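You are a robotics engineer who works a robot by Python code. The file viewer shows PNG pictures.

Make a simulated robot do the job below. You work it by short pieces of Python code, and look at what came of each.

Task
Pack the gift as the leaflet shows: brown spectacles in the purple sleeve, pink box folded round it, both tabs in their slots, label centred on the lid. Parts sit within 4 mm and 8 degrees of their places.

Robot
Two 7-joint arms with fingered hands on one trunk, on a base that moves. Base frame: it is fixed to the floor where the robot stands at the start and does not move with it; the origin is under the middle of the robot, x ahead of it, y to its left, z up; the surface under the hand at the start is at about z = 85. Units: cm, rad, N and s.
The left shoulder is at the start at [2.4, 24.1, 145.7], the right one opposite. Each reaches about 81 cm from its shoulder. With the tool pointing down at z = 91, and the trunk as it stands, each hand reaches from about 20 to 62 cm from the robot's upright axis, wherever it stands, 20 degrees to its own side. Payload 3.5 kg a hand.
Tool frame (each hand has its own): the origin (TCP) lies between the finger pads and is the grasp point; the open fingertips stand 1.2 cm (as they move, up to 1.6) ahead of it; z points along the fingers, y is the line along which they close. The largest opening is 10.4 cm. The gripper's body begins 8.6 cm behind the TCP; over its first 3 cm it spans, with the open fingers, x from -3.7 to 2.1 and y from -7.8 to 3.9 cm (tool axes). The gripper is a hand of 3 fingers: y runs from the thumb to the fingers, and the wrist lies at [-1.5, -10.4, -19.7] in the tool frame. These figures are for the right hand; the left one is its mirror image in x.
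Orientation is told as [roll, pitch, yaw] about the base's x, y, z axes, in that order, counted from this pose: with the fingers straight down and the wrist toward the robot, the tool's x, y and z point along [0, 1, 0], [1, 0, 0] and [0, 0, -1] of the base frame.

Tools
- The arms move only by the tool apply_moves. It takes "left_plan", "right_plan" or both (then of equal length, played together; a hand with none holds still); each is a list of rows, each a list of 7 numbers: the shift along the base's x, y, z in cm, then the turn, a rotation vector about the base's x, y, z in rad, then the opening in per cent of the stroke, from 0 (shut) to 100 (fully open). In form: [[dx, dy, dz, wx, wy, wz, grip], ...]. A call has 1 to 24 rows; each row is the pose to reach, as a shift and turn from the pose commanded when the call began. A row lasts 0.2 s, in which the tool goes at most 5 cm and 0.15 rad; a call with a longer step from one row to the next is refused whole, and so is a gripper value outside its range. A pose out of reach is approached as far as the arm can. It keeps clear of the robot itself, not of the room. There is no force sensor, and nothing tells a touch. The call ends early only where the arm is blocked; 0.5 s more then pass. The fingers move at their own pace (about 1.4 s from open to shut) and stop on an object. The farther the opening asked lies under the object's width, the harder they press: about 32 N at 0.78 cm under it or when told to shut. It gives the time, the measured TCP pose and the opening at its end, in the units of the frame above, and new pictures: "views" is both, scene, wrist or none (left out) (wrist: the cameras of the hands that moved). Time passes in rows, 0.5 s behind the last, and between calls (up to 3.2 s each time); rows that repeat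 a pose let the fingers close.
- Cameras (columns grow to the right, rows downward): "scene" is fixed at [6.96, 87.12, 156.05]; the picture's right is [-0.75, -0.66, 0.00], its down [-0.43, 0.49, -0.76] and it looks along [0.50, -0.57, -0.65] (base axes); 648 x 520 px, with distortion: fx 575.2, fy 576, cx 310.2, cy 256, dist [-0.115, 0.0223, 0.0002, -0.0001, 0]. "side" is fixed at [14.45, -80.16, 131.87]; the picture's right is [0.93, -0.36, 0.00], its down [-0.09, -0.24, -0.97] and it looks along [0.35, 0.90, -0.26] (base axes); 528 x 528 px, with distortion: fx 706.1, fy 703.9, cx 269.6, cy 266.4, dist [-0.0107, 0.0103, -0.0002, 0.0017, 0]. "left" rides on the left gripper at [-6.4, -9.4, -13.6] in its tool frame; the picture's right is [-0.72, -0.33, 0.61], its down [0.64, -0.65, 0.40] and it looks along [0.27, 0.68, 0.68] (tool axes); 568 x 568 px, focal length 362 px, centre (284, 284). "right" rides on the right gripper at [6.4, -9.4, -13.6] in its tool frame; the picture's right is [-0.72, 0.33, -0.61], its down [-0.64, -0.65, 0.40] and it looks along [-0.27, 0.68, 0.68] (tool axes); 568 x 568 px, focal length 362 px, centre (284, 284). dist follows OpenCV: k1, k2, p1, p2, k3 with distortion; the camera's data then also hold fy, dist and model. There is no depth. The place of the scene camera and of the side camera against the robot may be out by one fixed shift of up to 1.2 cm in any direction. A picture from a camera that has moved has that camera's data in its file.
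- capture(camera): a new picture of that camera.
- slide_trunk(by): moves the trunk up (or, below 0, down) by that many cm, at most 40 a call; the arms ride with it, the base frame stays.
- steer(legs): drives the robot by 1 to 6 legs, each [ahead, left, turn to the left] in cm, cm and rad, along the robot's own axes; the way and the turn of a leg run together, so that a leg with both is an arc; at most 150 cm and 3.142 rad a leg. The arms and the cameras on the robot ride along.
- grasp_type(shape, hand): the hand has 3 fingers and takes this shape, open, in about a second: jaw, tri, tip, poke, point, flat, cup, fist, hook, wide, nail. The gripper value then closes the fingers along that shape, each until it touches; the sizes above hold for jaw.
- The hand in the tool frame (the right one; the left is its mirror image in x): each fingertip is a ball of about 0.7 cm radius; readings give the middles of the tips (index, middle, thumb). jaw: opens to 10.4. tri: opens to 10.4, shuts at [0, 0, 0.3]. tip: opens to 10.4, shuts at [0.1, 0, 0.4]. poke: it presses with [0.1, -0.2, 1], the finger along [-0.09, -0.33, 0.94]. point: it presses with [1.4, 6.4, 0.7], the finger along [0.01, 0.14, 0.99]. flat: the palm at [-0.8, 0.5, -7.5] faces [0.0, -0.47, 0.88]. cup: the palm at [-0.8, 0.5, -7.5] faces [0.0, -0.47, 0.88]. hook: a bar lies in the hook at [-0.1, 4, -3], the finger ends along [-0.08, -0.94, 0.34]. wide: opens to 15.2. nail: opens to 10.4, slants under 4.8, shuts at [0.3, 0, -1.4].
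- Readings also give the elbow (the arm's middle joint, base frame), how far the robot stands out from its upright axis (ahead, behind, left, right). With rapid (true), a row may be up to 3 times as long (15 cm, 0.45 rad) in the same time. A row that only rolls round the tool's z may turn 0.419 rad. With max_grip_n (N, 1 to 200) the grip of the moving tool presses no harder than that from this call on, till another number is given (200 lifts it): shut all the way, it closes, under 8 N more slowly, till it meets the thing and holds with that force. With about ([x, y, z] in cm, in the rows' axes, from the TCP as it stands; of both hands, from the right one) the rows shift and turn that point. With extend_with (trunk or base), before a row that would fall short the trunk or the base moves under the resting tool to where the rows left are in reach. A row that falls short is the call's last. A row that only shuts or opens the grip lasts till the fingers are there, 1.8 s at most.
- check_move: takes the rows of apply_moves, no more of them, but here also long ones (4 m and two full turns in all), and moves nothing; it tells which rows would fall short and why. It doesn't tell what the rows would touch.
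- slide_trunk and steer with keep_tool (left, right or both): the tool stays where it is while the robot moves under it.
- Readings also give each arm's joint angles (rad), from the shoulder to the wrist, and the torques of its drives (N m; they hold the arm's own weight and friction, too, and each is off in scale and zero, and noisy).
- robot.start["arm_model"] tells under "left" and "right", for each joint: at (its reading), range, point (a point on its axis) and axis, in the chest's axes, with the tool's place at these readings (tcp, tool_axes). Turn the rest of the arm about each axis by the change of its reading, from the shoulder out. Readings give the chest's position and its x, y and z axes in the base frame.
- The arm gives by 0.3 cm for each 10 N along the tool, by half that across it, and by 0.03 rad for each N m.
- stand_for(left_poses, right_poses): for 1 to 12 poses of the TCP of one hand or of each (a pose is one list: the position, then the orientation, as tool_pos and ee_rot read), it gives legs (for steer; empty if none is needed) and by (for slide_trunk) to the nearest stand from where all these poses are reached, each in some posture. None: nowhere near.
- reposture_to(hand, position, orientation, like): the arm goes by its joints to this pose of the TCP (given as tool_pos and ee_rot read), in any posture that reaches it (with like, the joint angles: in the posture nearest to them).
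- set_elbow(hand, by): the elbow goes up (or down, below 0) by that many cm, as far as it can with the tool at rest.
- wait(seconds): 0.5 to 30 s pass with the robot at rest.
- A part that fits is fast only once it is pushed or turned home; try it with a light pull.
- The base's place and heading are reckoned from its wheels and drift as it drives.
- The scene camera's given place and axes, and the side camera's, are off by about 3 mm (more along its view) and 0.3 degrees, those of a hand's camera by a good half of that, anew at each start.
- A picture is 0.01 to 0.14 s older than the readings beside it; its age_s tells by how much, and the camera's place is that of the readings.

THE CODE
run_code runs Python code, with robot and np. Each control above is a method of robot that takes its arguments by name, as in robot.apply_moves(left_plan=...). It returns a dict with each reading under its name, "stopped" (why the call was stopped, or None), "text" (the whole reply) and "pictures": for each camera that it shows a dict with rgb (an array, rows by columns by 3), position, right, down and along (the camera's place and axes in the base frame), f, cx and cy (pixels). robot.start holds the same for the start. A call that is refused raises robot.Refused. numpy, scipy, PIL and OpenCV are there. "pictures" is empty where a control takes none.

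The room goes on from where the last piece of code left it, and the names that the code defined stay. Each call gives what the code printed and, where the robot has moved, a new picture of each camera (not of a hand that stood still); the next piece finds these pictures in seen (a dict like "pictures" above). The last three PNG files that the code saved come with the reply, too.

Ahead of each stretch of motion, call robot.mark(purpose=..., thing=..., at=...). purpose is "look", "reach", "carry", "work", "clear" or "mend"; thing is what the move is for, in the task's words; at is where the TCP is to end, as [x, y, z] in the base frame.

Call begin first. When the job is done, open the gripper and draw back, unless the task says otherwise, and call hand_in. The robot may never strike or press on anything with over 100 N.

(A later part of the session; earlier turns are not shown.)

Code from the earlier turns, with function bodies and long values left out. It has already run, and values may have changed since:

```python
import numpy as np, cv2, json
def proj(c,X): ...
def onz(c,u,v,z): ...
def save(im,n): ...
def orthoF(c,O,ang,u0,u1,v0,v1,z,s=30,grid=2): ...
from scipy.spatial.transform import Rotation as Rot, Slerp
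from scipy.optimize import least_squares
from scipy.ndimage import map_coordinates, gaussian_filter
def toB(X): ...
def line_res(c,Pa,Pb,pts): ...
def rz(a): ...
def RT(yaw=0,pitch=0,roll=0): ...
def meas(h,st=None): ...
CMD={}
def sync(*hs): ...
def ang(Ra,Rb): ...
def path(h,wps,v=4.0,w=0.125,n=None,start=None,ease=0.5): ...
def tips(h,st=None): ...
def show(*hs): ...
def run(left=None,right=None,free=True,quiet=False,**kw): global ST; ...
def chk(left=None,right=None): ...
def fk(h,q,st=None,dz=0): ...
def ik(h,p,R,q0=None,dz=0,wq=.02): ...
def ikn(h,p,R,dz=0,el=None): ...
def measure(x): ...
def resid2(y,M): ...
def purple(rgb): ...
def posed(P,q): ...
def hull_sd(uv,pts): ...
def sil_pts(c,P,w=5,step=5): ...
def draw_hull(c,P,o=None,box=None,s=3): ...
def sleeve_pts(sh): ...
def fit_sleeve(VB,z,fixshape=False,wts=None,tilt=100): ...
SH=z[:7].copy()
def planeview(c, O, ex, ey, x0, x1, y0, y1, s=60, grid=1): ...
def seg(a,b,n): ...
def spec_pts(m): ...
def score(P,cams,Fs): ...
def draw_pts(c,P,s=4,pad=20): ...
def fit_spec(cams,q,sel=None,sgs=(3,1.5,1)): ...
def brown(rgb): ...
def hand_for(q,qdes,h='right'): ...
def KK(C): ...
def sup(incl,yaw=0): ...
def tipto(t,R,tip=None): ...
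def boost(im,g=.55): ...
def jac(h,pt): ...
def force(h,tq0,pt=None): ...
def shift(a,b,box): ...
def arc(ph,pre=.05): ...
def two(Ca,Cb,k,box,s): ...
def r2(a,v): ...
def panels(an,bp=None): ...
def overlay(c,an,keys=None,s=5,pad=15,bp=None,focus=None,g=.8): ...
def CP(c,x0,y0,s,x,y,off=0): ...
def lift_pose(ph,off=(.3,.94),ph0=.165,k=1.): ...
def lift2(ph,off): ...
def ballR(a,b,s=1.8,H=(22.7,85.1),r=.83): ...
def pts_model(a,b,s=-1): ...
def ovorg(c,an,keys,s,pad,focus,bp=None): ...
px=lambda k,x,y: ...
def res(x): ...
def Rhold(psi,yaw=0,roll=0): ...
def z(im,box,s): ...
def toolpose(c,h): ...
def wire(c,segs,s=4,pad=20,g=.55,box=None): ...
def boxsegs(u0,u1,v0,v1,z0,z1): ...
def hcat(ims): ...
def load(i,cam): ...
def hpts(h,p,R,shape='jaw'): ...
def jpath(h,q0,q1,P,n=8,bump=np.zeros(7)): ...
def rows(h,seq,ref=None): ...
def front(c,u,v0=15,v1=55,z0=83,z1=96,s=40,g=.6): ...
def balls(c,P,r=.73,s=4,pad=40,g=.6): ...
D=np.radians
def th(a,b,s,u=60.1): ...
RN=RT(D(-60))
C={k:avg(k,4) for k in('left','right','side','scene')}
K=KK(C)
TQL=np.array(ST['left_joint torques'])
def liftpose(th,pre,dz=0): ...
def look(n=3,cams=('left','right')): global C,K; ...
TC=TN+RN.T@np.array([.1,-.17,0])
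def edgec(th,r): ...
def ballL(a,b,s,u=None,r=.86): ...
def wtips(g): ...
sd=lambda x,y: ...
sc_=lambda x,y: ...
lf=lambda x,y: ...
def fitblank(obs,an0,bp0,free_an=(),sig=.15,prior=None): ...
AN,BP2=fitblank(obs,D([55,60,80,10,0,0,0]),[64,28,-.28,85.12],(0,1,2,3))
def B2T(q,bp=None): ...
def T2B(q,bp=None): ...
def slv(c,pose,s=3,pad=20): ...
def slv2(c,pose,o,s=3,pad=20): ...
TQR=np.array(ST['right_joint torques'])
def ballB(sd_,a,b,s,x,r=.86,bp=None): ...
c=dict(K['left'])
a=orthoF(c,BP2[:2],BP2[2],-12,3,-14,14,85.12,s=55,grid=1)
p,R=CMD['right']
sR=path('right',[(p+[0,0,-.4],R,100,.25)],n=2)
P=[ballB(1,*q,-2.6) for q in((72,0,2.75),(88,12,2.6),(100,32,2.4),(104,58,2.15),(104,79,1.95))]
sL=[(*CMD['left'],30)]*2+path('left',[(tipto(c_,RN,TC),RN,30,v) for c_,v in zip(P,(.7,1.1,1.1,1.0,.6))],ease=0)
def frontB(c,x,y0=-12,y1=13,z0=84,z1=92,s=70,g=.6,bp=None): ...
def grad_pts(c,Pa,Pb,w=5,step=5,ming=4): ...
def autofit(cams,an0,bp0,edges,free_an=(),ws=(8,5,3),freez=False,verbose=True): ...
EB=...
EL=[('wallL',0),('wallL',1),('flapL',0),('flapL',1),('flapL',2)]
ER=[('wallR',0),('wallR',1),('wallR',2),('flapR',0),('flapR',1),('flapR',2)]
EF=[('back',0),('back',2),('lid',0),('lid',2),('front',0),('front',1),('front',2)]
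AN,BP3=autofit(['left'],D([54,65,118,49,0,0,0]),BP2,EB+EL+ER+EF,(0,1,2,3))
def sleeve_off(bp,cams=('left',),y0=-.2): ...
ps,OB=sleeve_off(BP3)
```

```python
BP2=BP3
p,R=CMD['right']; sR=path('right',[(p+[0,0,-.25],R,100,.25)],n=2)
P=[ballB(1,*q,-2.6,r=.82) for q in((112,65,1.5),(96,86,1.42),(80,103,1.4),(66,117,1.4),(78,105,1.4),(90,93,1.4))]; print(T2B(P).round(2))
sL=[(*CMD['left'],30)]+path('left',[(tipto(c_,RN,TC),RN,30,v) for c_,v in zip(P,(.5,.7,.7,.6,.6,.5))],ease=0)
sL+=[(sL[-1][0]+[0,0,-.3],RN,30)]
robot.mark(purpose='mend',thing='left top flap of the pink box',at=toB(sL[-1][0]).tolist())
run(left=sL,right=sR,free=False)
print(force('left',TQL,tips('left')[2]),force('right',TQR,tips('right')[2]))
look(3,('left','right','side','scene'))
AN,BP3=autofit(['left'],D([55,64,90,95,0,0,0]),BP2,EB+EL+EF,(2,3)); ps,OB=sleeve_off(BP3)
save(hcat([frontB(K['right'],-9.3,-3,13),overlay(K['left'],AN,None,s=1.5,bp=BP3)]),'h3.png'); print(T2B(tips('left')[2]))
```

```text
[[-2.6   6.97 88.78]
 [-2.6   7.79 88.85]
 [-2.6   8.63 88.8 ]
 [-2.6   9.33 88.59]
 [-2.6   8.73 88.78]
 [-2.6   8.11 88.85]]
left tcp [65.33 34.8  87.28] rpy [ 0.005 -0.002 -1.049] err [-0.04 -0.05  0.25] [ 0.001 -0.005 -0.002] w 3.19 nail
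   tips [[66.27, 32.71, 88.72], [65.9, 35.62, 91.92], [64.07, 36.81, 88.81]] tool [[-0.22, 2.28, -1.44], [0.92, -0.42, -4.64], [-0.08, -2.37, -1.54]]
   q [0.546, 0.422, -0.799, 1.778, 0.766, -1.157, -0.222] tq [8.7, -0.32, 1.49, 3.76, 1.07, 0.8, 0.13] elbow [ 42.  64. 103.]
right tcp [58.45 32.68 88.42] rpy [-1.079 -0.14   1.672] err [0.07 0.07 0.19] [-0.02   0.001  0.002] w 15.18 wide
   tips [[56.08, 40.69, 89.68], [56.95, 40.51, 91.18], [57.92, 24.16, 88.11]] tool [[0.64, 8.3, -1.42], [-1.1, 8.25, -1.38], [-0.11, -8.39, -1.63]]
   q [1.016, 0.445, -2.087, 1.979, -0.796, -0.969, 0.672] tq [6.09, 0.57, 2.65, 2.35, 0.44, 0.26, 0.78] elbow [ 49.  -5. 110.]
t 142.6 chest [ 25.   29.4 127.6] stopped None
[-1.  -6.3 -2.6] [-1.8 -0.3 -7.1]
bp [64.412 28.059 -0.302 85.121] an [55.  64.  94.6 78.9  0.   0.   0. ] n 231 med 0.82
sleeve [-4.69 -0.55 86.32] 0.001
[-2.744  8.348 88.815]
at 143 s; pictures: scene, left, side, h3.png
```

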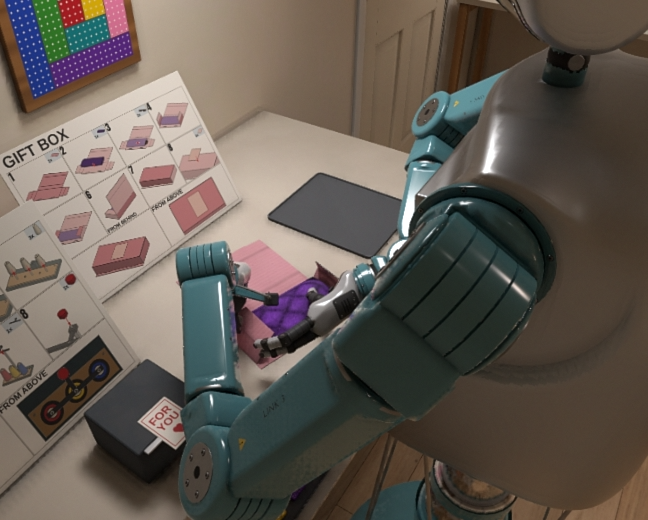

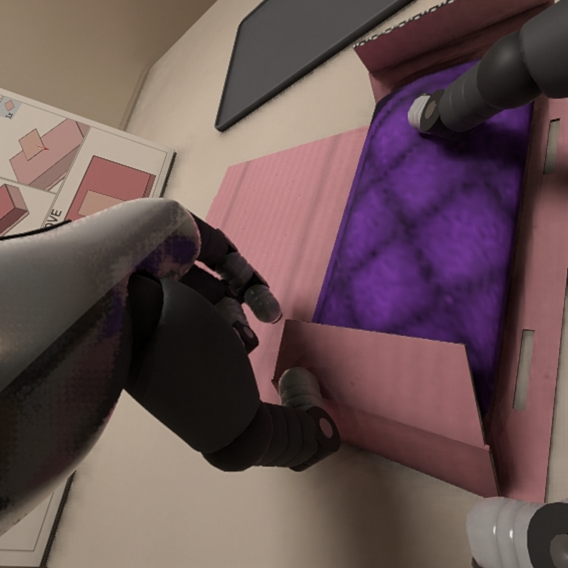

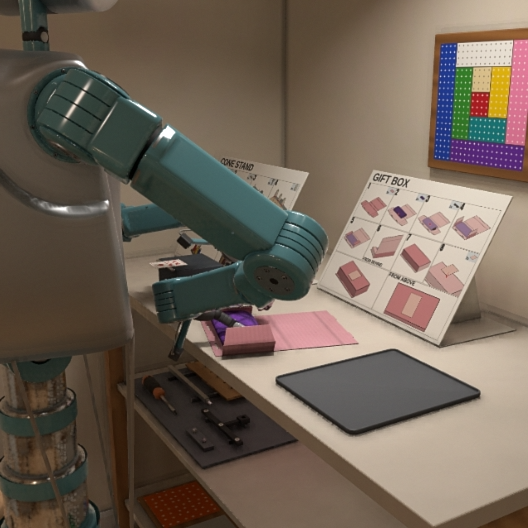

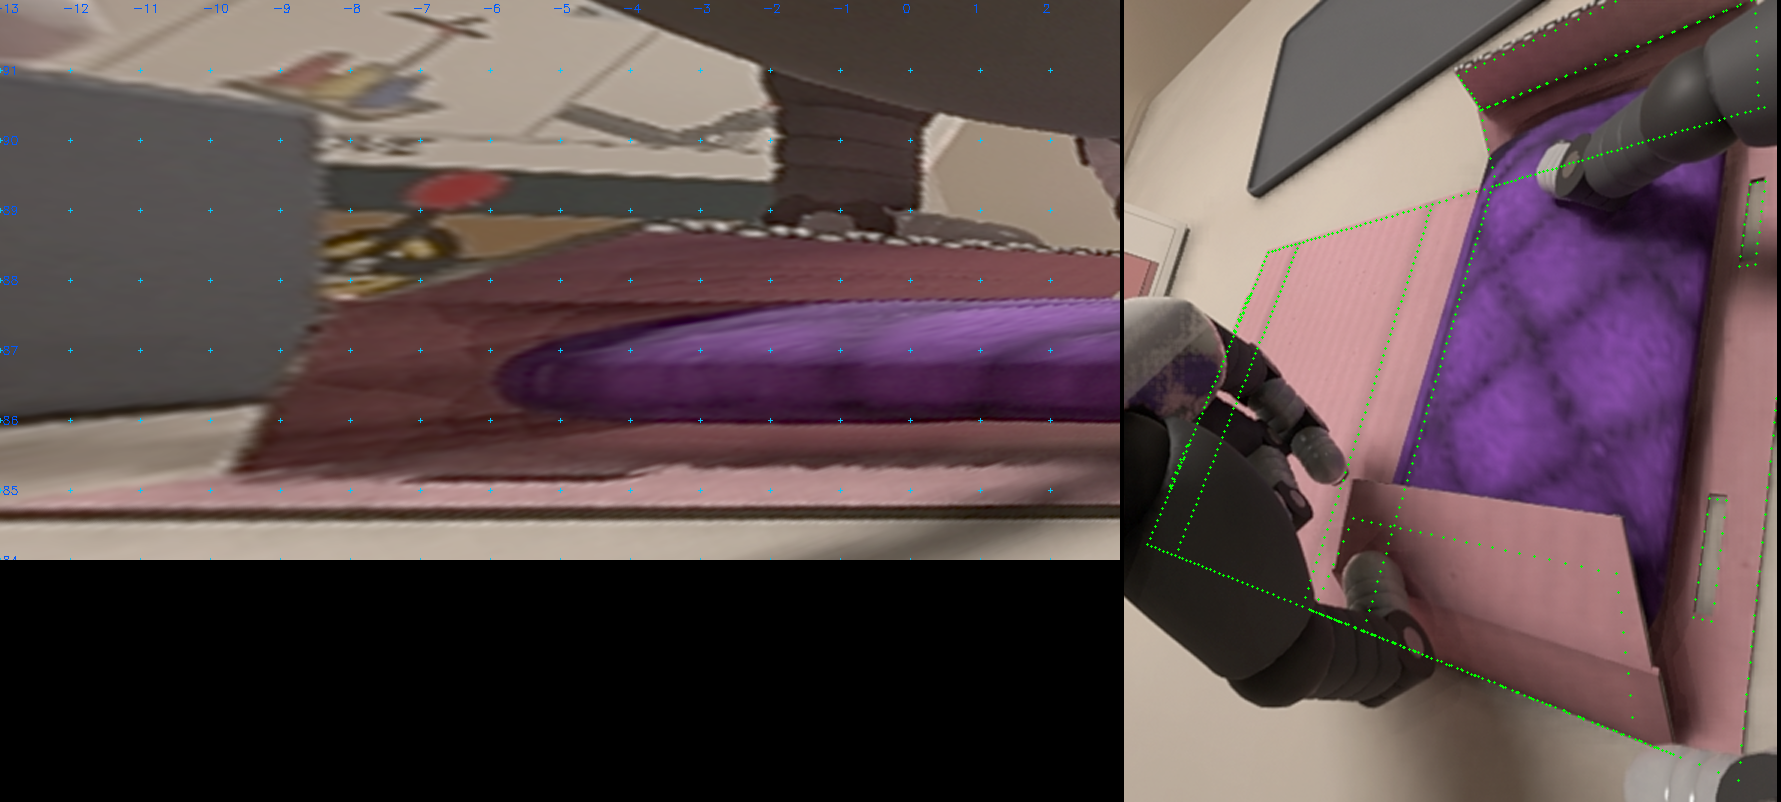

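```python
BP2=[64.25,28.02,-.301,85.12]
TO=np.array([0,-5.85,.2])
p,R=CMD['left']; cl=T2B(p+R@TC); print(cl)
pre=tipto(B2T([-3.4,13.3,90.9]),RN,TO); print(T2B(pre+RN@TC))
s1=path('left',[(tipto(B2T([-2.5,10.2,90.2]),RN,TC),RN,30,1.3),(tipto(B2T([-2.0,11.6,92.2]),RN,TC),RN,30,1.5)],ease=0)
s2=path('left',[(pre,RN,100)],start=(s1[-1][0],RN,100),n=6)
robot.mark(purpose='mend',thing='left top flap of the pink box',at=toB(pre).tolist())
run(left=s1+s2,free=('left',))
look(3,('left','right','side','scene'))
AN,BP3=autofit(['left'],D([55,64,70,18,0,0,0]),BP2,EB+EL+EF,(2,3),ws=(14,8,5,3)); ps,OB=sleeve_off(BP3)
save(hcat([frontB(K['right'],-9.3,-3,14,z1=93),overlay(K['left'],AN,None,s=1.5,bp=BP3)]),'h3.png'); print(T2B(tips('left')))
```

```text
[-2.63   8.105 88.546]
[-0.782 10.582 92.62 ]
left tcp [67.74 36.51 91.26] rpy [ 0.006 -0.002 -1.048] err [-0.13 -0.16  0.16] [ 0.001 -0.006 -0.001] w 10.39 nail
   tips [[70.66, 31.46, 91.09], [68.29, 37.32, 95.9], [64.78, 41.59, 91.13]] tool [[0.01, 5.83, 0.18], [0.92, -0.42, -4.64], [-0.03, -5.88, 0.12]]
   q [0.639, 0.449, -0.754, 1.778, 0.864, -1.232, -0.236] tq [11.69, 0.77, 3.06, 3.32, 0.16, 0.75, 0.06] elbow [ 44.  65. 105.]
t 145.5 chest [ 25.   29.4 127.6] stopped None
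bp [64.436 27.851 -0.301 85.12 ] an [55.  64.  54.8 36.8  0.   0.   0. ] n 221 med 0.52
sleeve [-4.96 -0.31 86.32] 0.003
[[ 5.099  5.186 91.092]
 [ 1.104 10.086 95.905]
 [-3.521 13.113 91.128]]
at 146 s; pictures: scene, left, side, h3.png
```

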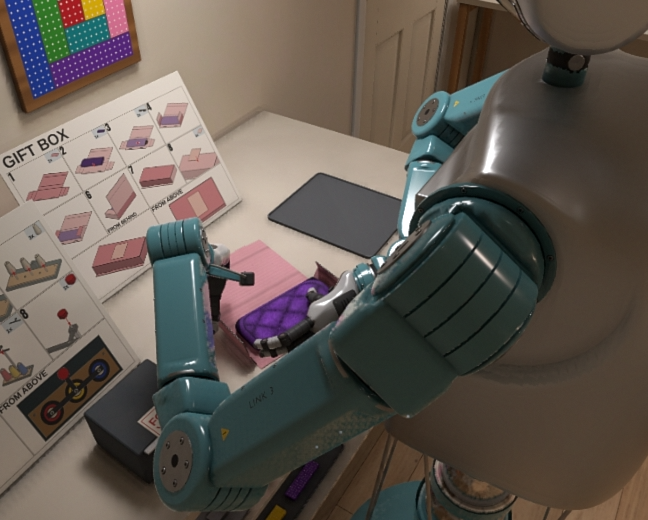

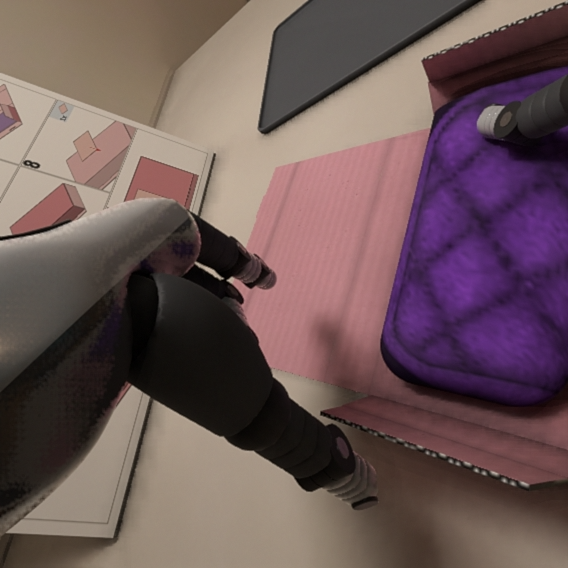

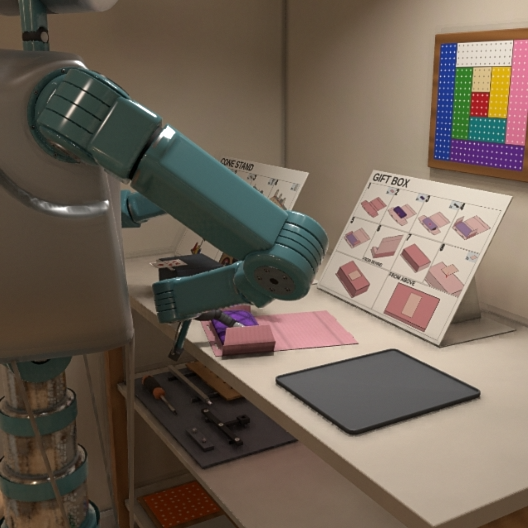

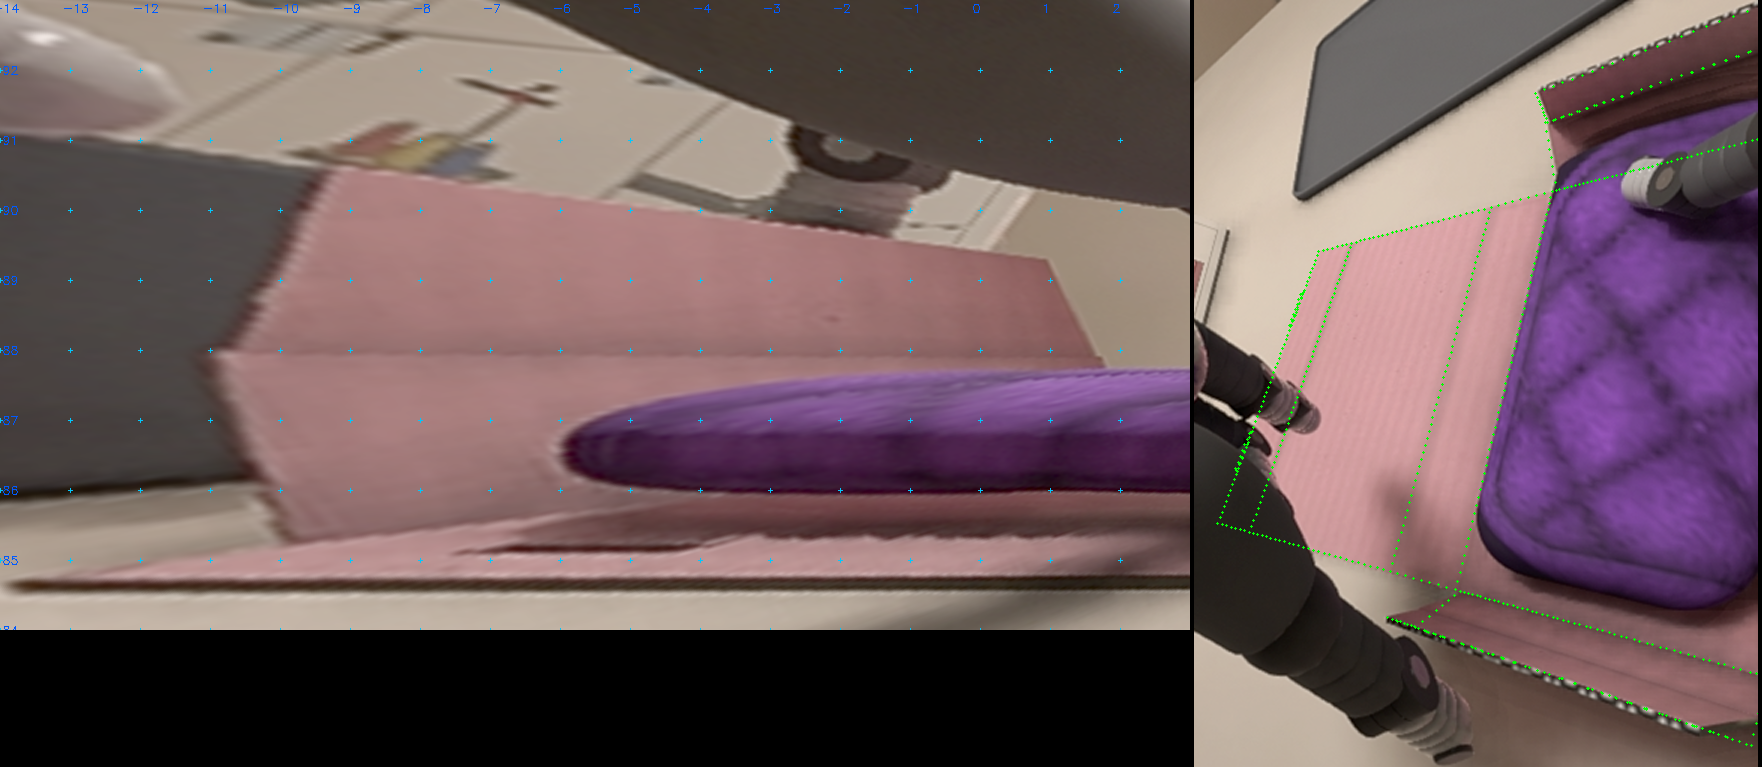

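```python
TO=np.array([0,-5.87,.33])
P=[ballB(1,*q,-3.3,r=.86) for q in((64,22,2.8),(80,35,2.55),(89,52,2.2),(90,75,1.85),(84,98,1.6),(67,117,1.55))]; P[-1][2]-=.1; print(T2B(P).round(2))
sL=path('left',[(tipto(c_,RN,TO),RN,100,v) for c_,v in zip(P,(.8,1.0,1.0,.9,.7,.5))],ease=0)
robot.mark(purpose='mend',thing='left top flap of the pink box',at=toB(sL[-1][0]).tolist())
run(left=sL,free=False)
print(force('left',TQL,tips('left')[2]),force('right',TQR,tips('right')[2]))
look(3,('left','right','side','scene'))
AN,BP3=autofit(['left'],D([55,64,70,112,0,0,0]),BP2,EB+EL+EF,(2,3),ws=(14,8,5,3)); ps,OB=sleeve_off(BP3)
save(hcat([frontB(K['right'],-9.3,-3,14,z1=93),overlay(K['left'],AN,None,s=1.5,bp=BP3)]),'h3.png'); print(T2B(tips('left')))
```

```text
[[-3.3  11.92 90.53]
 [-3.3   9.77 90.73]
 [-3.3   8.43 90.15]
 [-3.3   7.99 89.41]
 [-3.3   8.23 88.89]
 [-3.3   9.12 88.51]]
left tcp [66.8  32.53 88.67] rpy [-0.004 -0.003 -1.046] err [ 0.07 -0.09 -0.17] [-0.005  0.002  0.001] w 10.39 nail
   tips [[69.73, 27.49, 88.51], [67.4, 33.38, 93.31], [63.79, 37.69, 88.45]] tool [[0.01, 5.83, 0.18], [0.92, -0.42, -4.64], [-0.02, -5.97, 0.2]]
   q [0.616, 0.36, -0.819, 1.721, 0.768, -1.189, -0.197] tq [11.23, -0.61, 2.59, 3.47, 0.37, 0.97, -0.02] elbow [ 44.  62. 104.]
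t 147.8 chest [ 25.   29.4 127.6] stopped None
[ 1.8 -4.5  0.2] [-1.7 -1.3 -7.3]
bp [64.135 28.076 -0.31  85.12 ] an [ 55.   64.  111.2 151.9   0.    0.    0. ] n 149 med 0.66
sleeve [-4.58 -0.45 86.32] 0.011
[[ 5.391  1.12  88.507]
 [ 1.416  6.05  93.305]
 [-3.303  9.098 88.452]]
at 148 s; pictures: scene, left, side, h3.png
```

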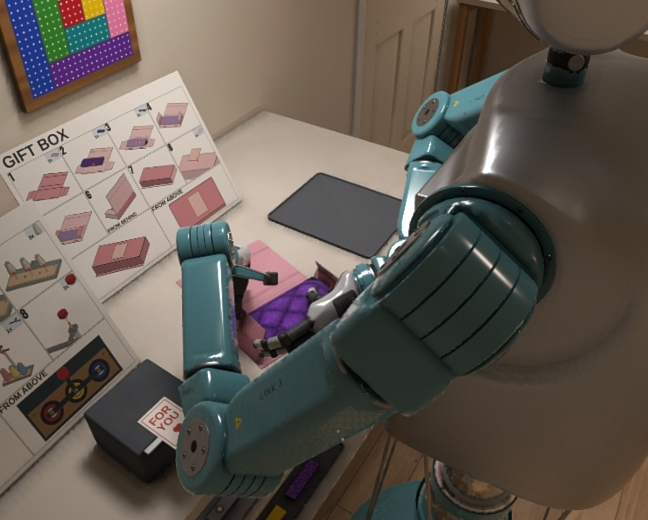

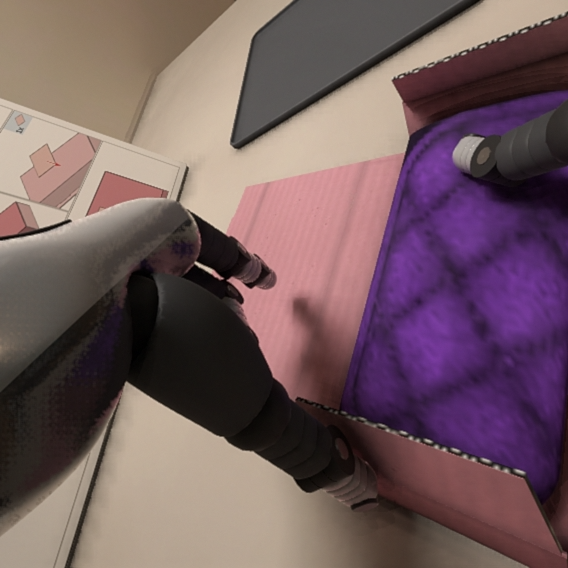

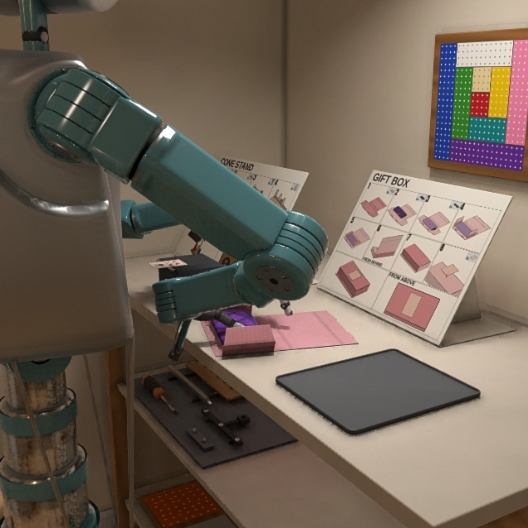

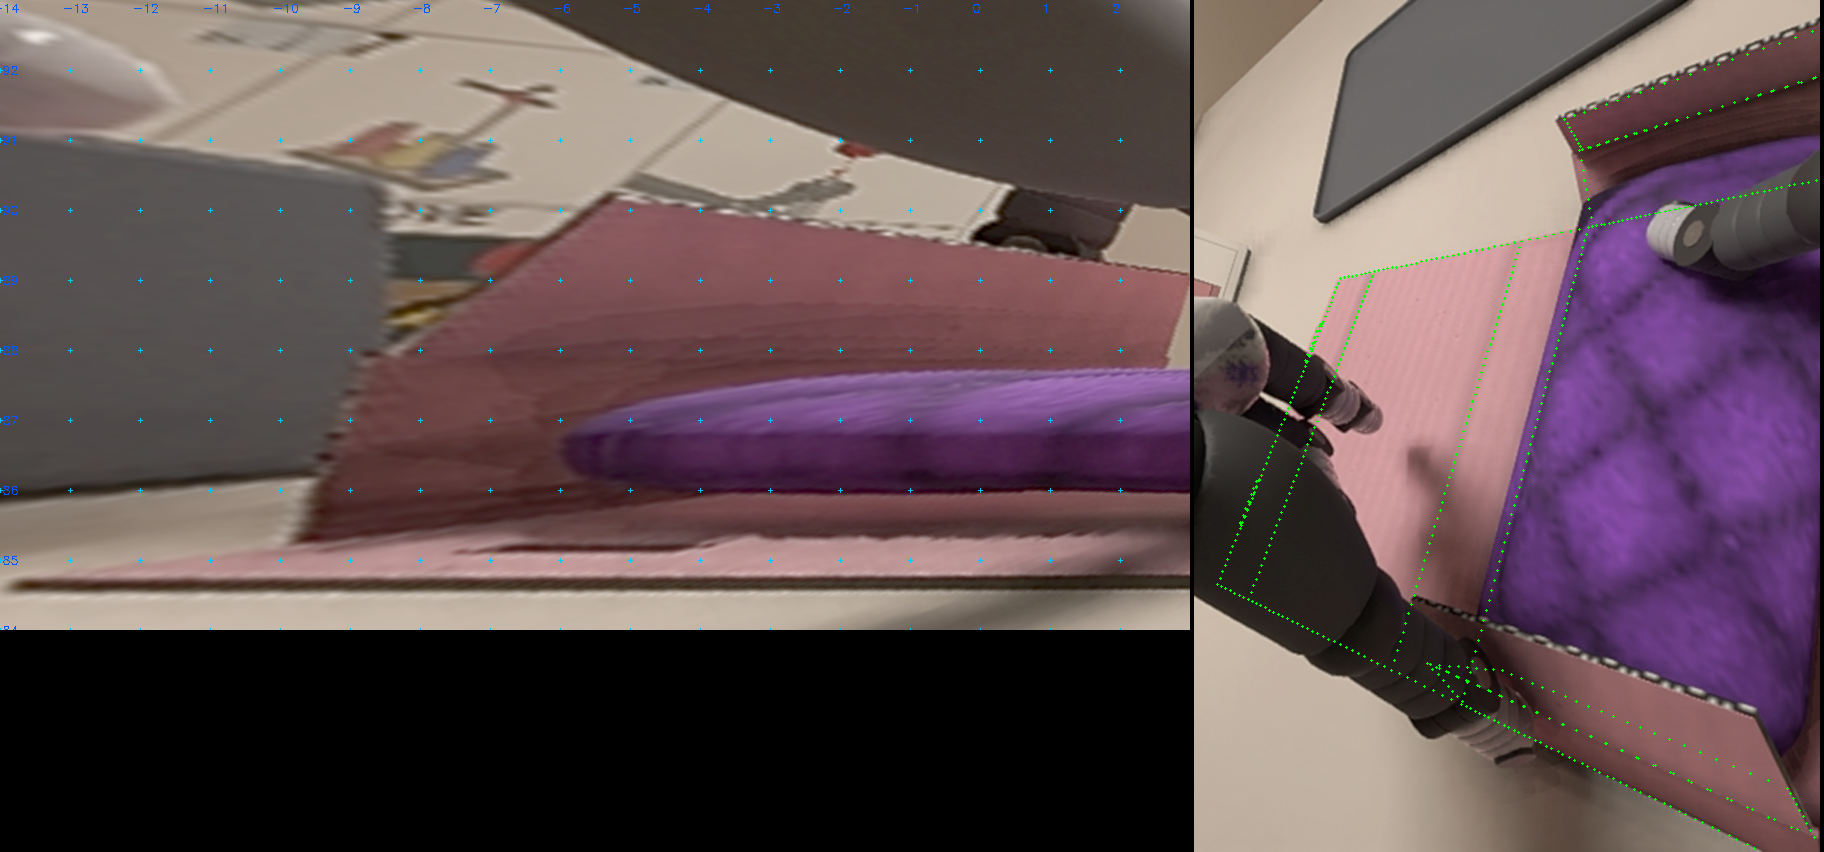

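```python
def Rtilt(t,R=RN,bp=None):
    bp=BP2 if bp is None else bp; return Rot.from_rotvec(rz(bp[2])[:,0]*t).as_matrix()@R
RA0=Rtilt(D(-14))
W=[(tipto(B2T([-3.3,10.4,90.0]),Rtilt(D(-6)),TO),Rtilt(D(-6)),100,1.2),(tipto(B2T([-3.3,11.0,91.6]),Rtilt(D(-12)),TO),Rtilt(D(-12)),100,1.2),(tipto(B2T([-3.3,10.75,92.15]),RA0,TO),RA0,100,.6)]
robot.mark(purpose='mend',thing='left top flap of the pink box',at=toB(W[-1][0]).tolist())
run(left=path('left',W),free=('left',))
look(4,('left','right','side','scene'))
AN,BP3=autofit(['left','right'],D([55,64,67,26,0,0,0]),BP2,EB+EL+EF,(2,3),ws=(10,8,5,3))
print(T2B(panels(AN,BP3)['flapL']).round(2),T2B(tips('left')))
save(hcat([frontB(K['right'],-9.3,-3,14,z1=93),overlay(K['left'],AN,None,s=1.5,bp=BP3),balls(K['left'],[meas('left')[0]+meas('left')[1]@TO],r=.8,s=4,pad=50)]),'h3.png')
```

```text
left tcp [67.48 34.38 93.39] rpy [-0.188 -0.164 -1.034] err [ 0.2   0.01 -0.04] [-0.003  0.006 -0.003] w 10.39 nail
   tips [[70.41, 29.4, 94.17], [68.42, 36.26, 97.65], [64.43, 39.39, 92.23]] tool [[0.01, 5.83, 0.18], [0.92, -0.42, -4.64], [-0.02, -5.97, 0.2]]
   q [0.592, 0.429, -0.641, 1.733, 1.089, -1.166, -0.318] tq [10.66, 1.39, 2.95, 3.83, 0.41, 0.8, 0.06] elbow [ 43.  64. 104.]
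t 149.3 chest [ 25.   29.4 127.7] stopped None
bp [64.206 27.856 -0.307 85.12 ] an [55.  64.  60.5 33.3  0.   0.   0. ] n 349 med 0.99
[[-9.24 10.97 87.73]
 [-8.53 10.76 90.7 ]
 [-0.95 10.72 90.7 ]
 [-0.22 10.91 87.73]] [[ 5.475  3.147 94.166]
 [ 1.539  9.105 97.649]
 [-3.198 10.91  92.225]]
at 149 s; pictures: scene, left, side
```

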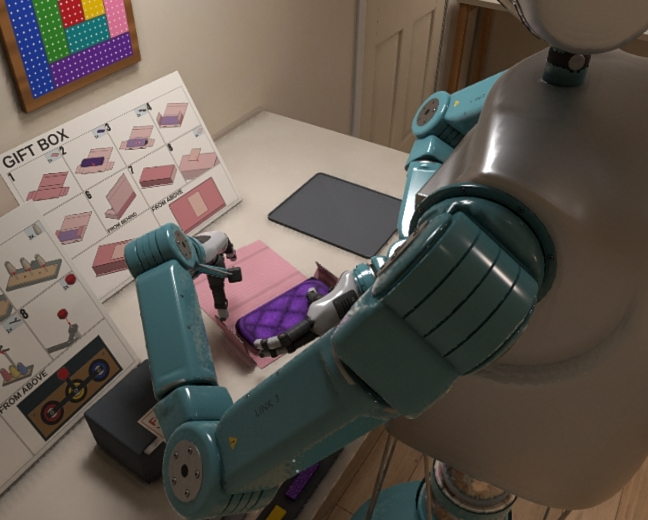

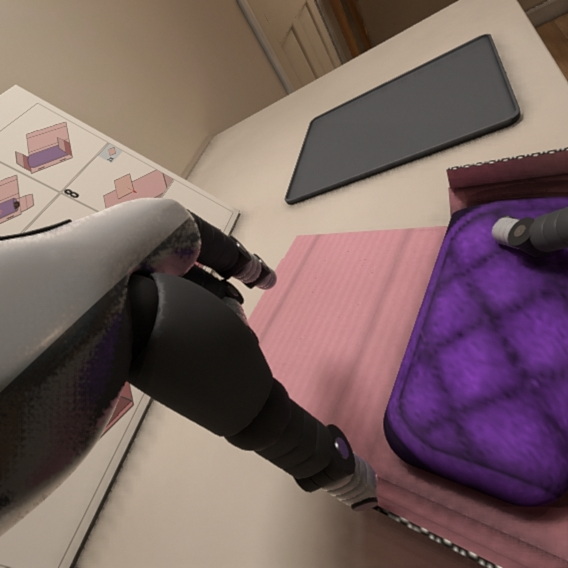

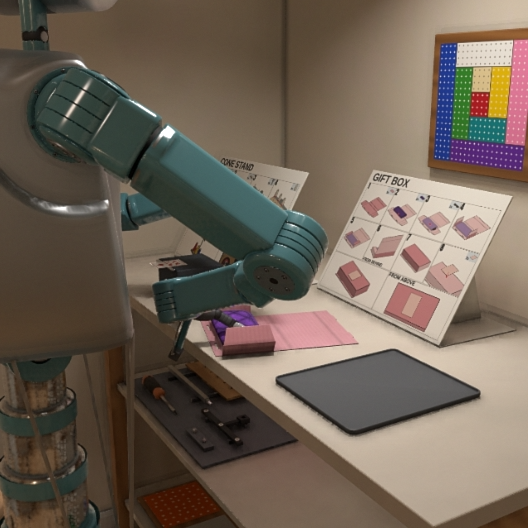

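```python
c=K['left']; p,R=meas('left'); cb=p+R@TO; print(T2B(cb),T2B(c['position']),T2B(K['right']['position']))
a=balls(c,[cb],r=.8,s=5,pad=60)
# plane through the thumb, seen by the left camera: y across, z up
b=frontB(c,T2B(cb)[0],8,14,88,95,s=100)
d=frontB(K['right'],-8.6,8,14,88,95,s=100)
save(hcat([a,b,d]),'i1.png')
for uv in((400,518),(450,546),(480,562)):
    for zz_ in(90.7,90.9): print(uv,zz_,T2B(onz(c,*uv,zz_)).round(2))
```

```text
[-3.111 10.827 92.112] [-10.093  11.954 106.239] [-16.992 -12.03   87.832]
(400, 518) 90.7 [-4.53 11.14 90.7 ]
(400, 518) 90.9 [-4.6  11.15 90.9 ]
(450, 546) 90.7 [-6.32 11.22 90.7 ]
(450, 546) 90.9 [-6.37 11.23 90.9 ]
(480, 562) 90.7 [-7.24 11.24 90.7 ]
(480, 562) 90.9 [-7.27 11.25 90.9 ]
at 149 s; pictures: none, as the robot has not moved
```

View /workdir/runs/start0/i1.png

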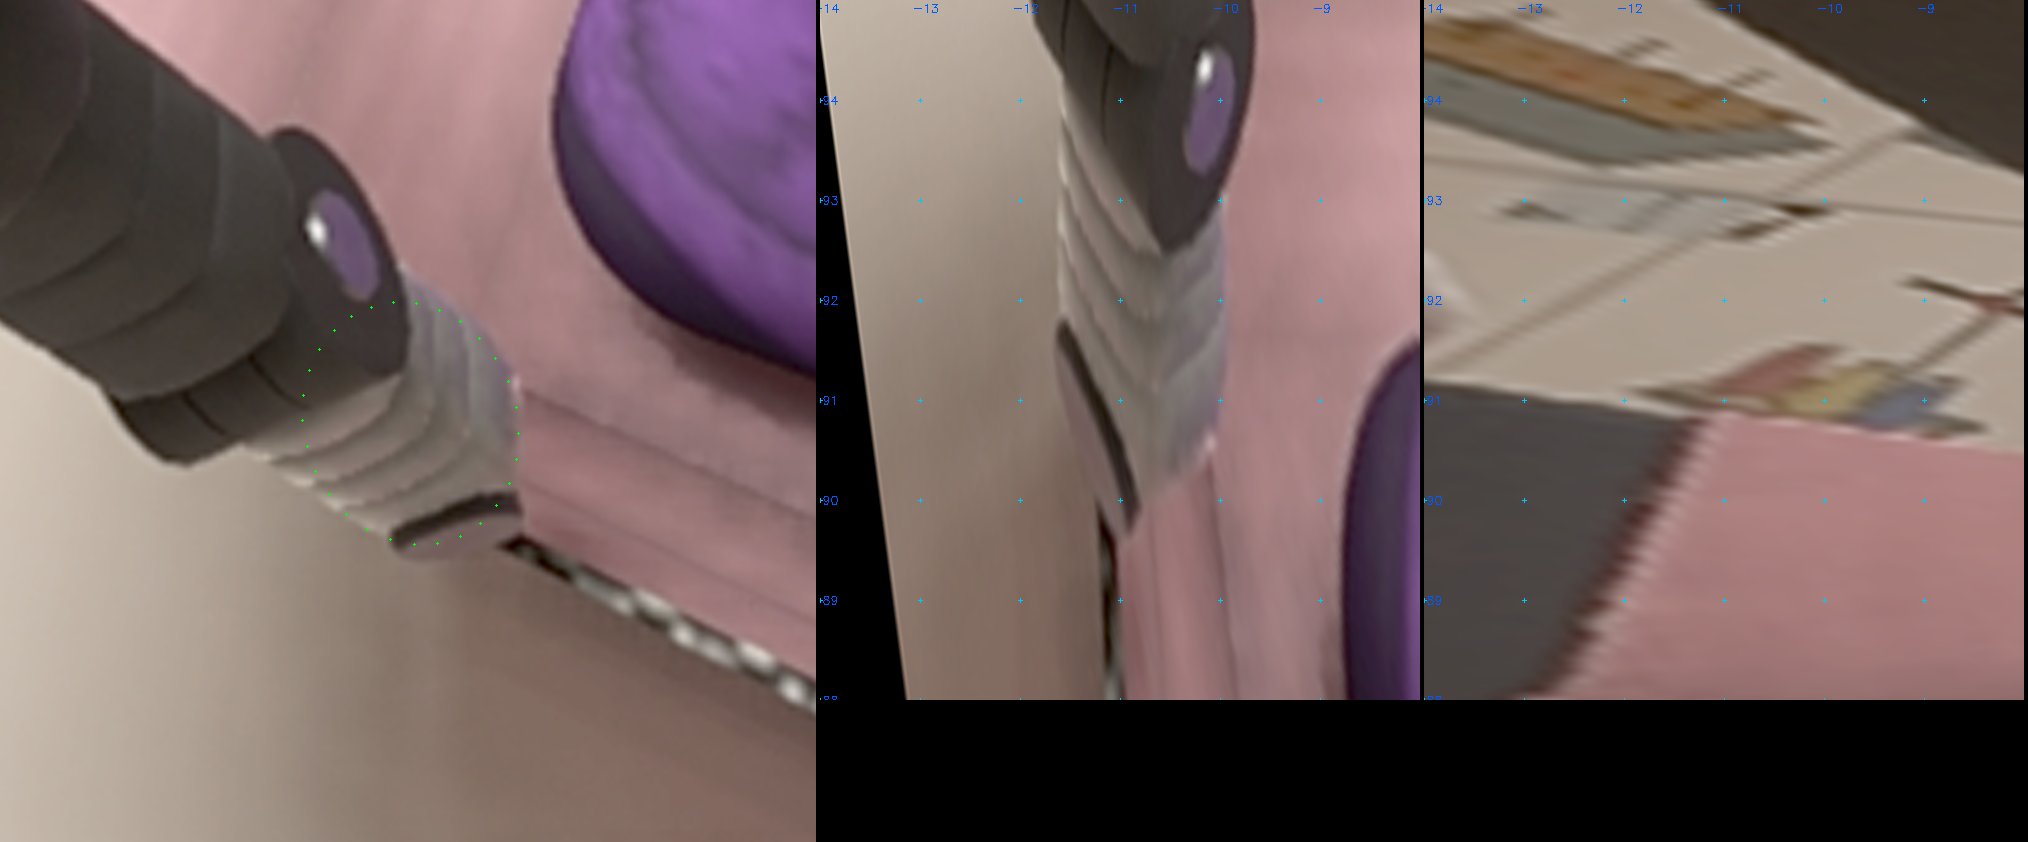

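```python
def chordpose(th,r,x=-3.2,extra=0):
    tl=D(-14+(th-75)*.53); g=D(87+(th-75)*.53); R=Rtilt(tl)
    q=np.array([x,9.62+r*np.cos(D(th))+.8*np.cos(g),85.12+r*np.sin(D(th))+.8*np.sin(g)+extra]); return tipto(B2T(q),R,TO),R
W=[(*chordpose(75,5.93,extra=.25),100,.4),(*chordpose(76,5.65),100,.3),(*chordpose(80,5.4),100,.45),(*chordpose(90,5.1),100,.8),(*chordpose(102,4.55),100,.9),(*chordpose(114,3.85),100,.9),(*chordpose(124.5,3.15,extra=.08),100,.6)]
print([T2B(p+R@TO).round(2).tolist() for p,R,_,_ in W], T2B(W[-1][0]+W[-1][1]@[0,5.83,.2]))
robot.mark(purpose='mend',thing='left top flap of the pink box',at=toB(W[-1][0]).tolist())
run(left=path('left',W,ease=0),free=False)
print(force('left',TQL,tips('left')[2]),force('right',TQR,tips('right')[2]))
look(3,('left','right','side','scene'))
save(hcat([frontB(K['right'],-9.3,-3,14,z1=93),z(C['left']['rgb'],(250,250,568,568),2)]),'i2.png'); print(T2B(tips('left')))
```

```text
[[-3.2, 11.2, 91.9], [-3.2, 11.02, 91.4], [-3.2, 10.56, 91.24], [-3.2, 9.55, 91.02], [-3.2, 8.52, 90.36], [-3.2, 7.81, 89.4], [-3.2, 7.52, 88.53]] [ 5.391 -0.269 86.975]
left tcp [66.45 31.22 87.94] rpy [ 0.163  0.149 -1.033] err [ 0.09  0.13 -0.07] [ 0.007 -0.002  0.002] w 9.8 nail
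   tips [[69.43, 26.31, 86.9], [66.73, 31.05, 92.68], [63.43, 36.3, 88.56]] tool [[0.01, 5.83, 0.18], [0.92, -0.42, -4.64], [-0.03, -5.94, 0.26]]
   q [0.668, 0.255, -0.942, 1.707, 0.52, -1.335, -0.096] tq [11.09, -0.68, 2.51, 3.17, -0.15, 0.64, -0.07] elbow [ 45.  59. 104.]
t 152.2 chest [ 25.   29.4 127.7] stopped None
[ 1.1 -2.8  2.1] [-2.5 -2.4 -6.4]
[[ 5.449 -0.098 86.9  ]
 [ 1.47   3.633 92.678]
 [-3.236  7.67  88.563]]
at 152 s; pictures: scene, left, side, i2.png
```

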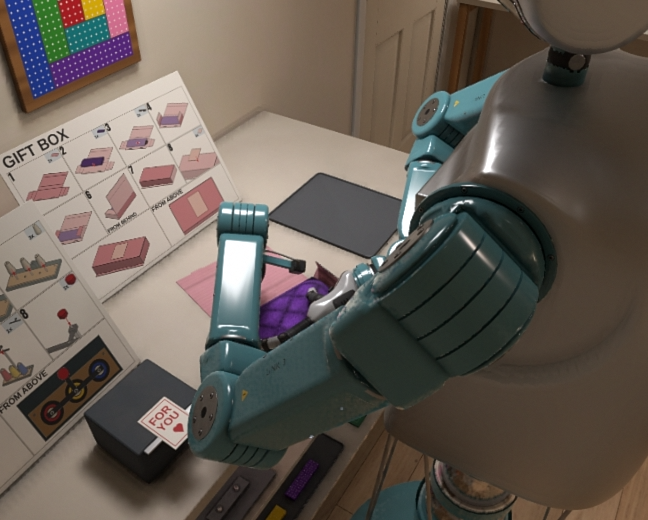

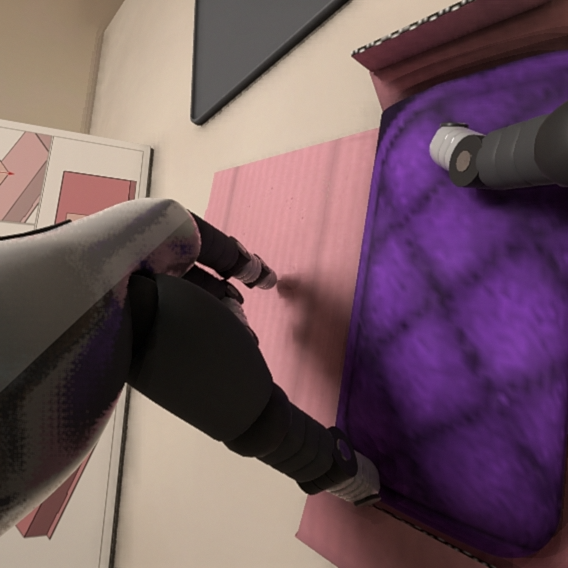

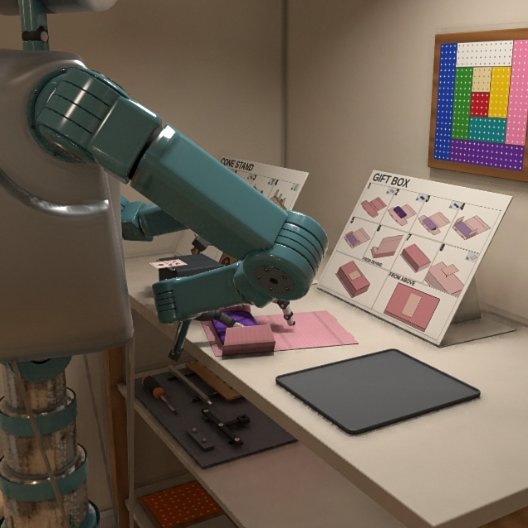

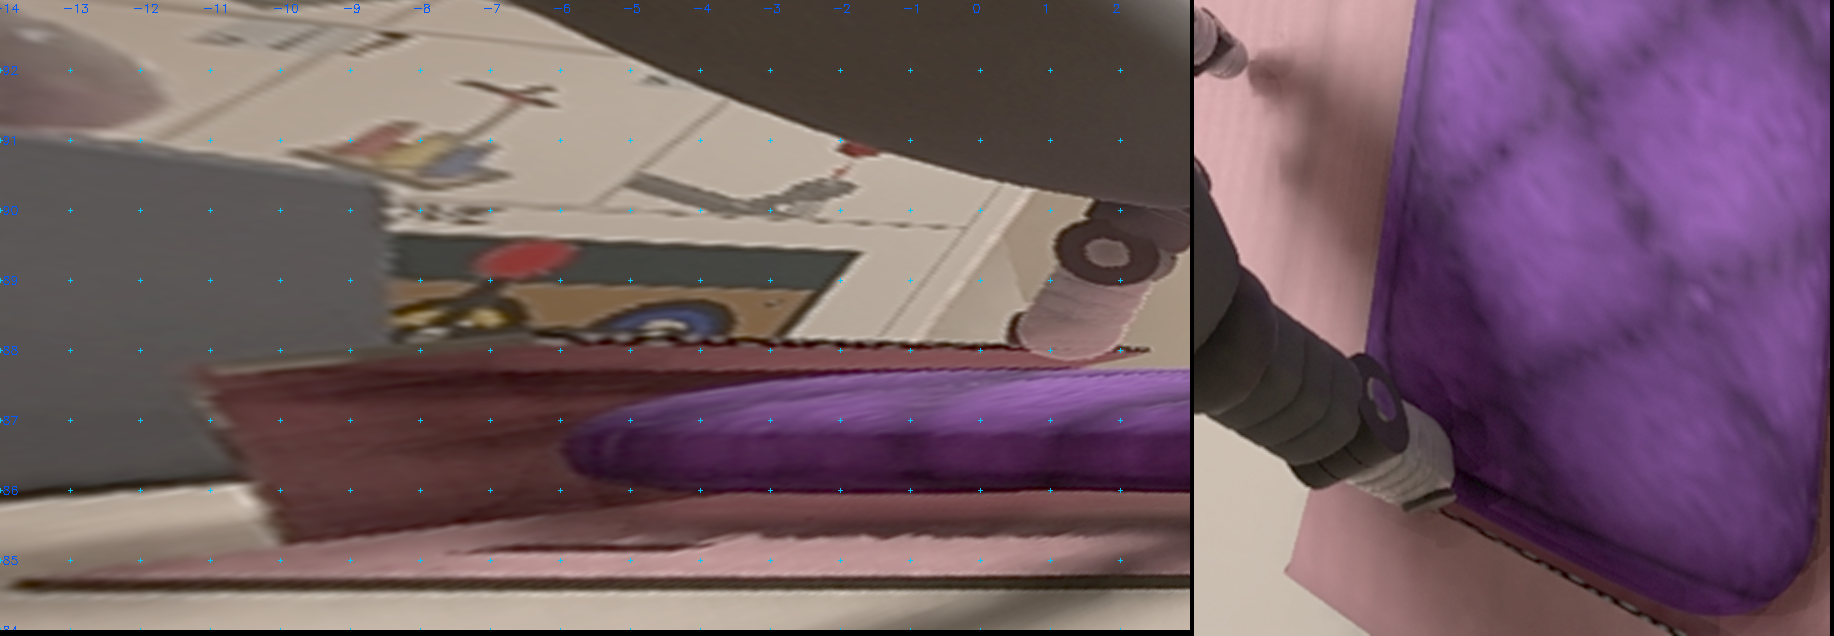

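```python
Cb=dict(C); Kb=dict(K)
p,R=CMD['left']; cl=p+R@TO; ey=rz(BP2[2])[:,1]; ex=rz(BP2[2])[:,0]
R6=Rtilt(D(19.6)); cl2=cl+ey*.08+[0,0,-.3]
print(T2B(tipto(cl2,R6,TO)+R6@[0,5.83,.2]))
sL=path('left',[(tipto(cl2,R6,TO),R6,100)],n=3)
p,R=CMD['right']
sR=[(p,R,100)]*2+[(p+[0,0,.22],R,100)]+[(p+[0,0,.22]+ey*d,R,100) for d in(.15,.35,.55)]
robot.mark(purpose='mend',thing='purple sleeve',at=toB(sR[-1][0]).tolist())
run(left=sL,right=sR,free=False)
print(force('left',TQL,tips('left')[0]),force('right',TQR,tips('right')[2]))
look(3,('left','right','side','scene'))
AN,BP3=autofit(['left'],D([55,64,62,117,0,0,0]),BP2,EB+ER+EF,(0,1),ws=(8,5,3)); ps,OB=sleeve_off(BP3,y0=0)
save(np.vstack([frontB(Kb['right'],-9.3,-10,14,z1=89),frontB(K['right'],-9.3,-10,14,z1=89)]),'i3.png'); print(T2B(tips('left')),T2B(tips('right')))
save(hcat([overlay(K['left'],AN,None,s=1.5,bp=BP3),slv2(K['left'],ps,OB[0],1.7)]),'i4.png')
```

```text
[ 5.391  0.074 85.689]
left tcp [66.36 31.27 87.31] rpy [ 0.262  0.222 -1.01 ] err [-0.06  0.02  0.1 ] [-0.003 -0.009  0.006] w 9.34 nail
   tips [[69.36, 26.54, 85.87], [66.43, 30.57, 92.01], [63.59, 35.87, 88.31]] tool [[-0.02, 5.79, 0.17], [0.92, -0.42, -4.64], [0.04, -5.45, 0.22]]
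   q [0.686, 0.216, -1.011, 1.693, 0.405, -1.401, -0.063] tq [9.13, -0.01, 2.07, 2.21, -0.25, 0.25, -0.07] elbow [ 46.  58. 104.]
right tcp [58.5  33.04 88.62] rpy [-1.078 -0.143  1.667] err [-0.04 -0.1   0.17] [-0.017  0.002 -0.003] w 15.18 wide
   tips [[56.17, 41.05, 89.91], [57.05, 40.87, 91.4], [57.94, 24.33, 88.24]] tool [[0.64, 8.3, -1.42], [-1.1, 8.25, -1.38], [-0.09, -8.58, -1.63]]
   q [1.012, 0.436, -2.079, 1.969, -0.791, -0.965, 0.672] tq [7.42, -1.59, 3.74, 3.37, 0.11, 0.42, 0.57] elbow [ 49.  -5. 110.]
t 153.7 chest [ 24.8  29.4 127.6] stopped None
[ 1.5 -2.7 -3.2] [-1.3  2.7 -4.6]
bp [63.843 27.936 -0.275 85.12 ] an [ 75.6  34.   62.  117.    0.    0.    0. ] n 121 med 1.11
sleeve [-4.43 -0.17 86.32] -0.025
[[ 5.324  0.099 85.87 ]
 [ 1.323  3.086 92.007]
 [-2.958  7.296 88.313]] [[-11.58   10.05   89.91 ]
 [-10.686  10.137  91.401]
 [ -4.928  -5.393  88.239]]
at 158 s; pictures: scene, right, left, side, i3.png, i4.png
```

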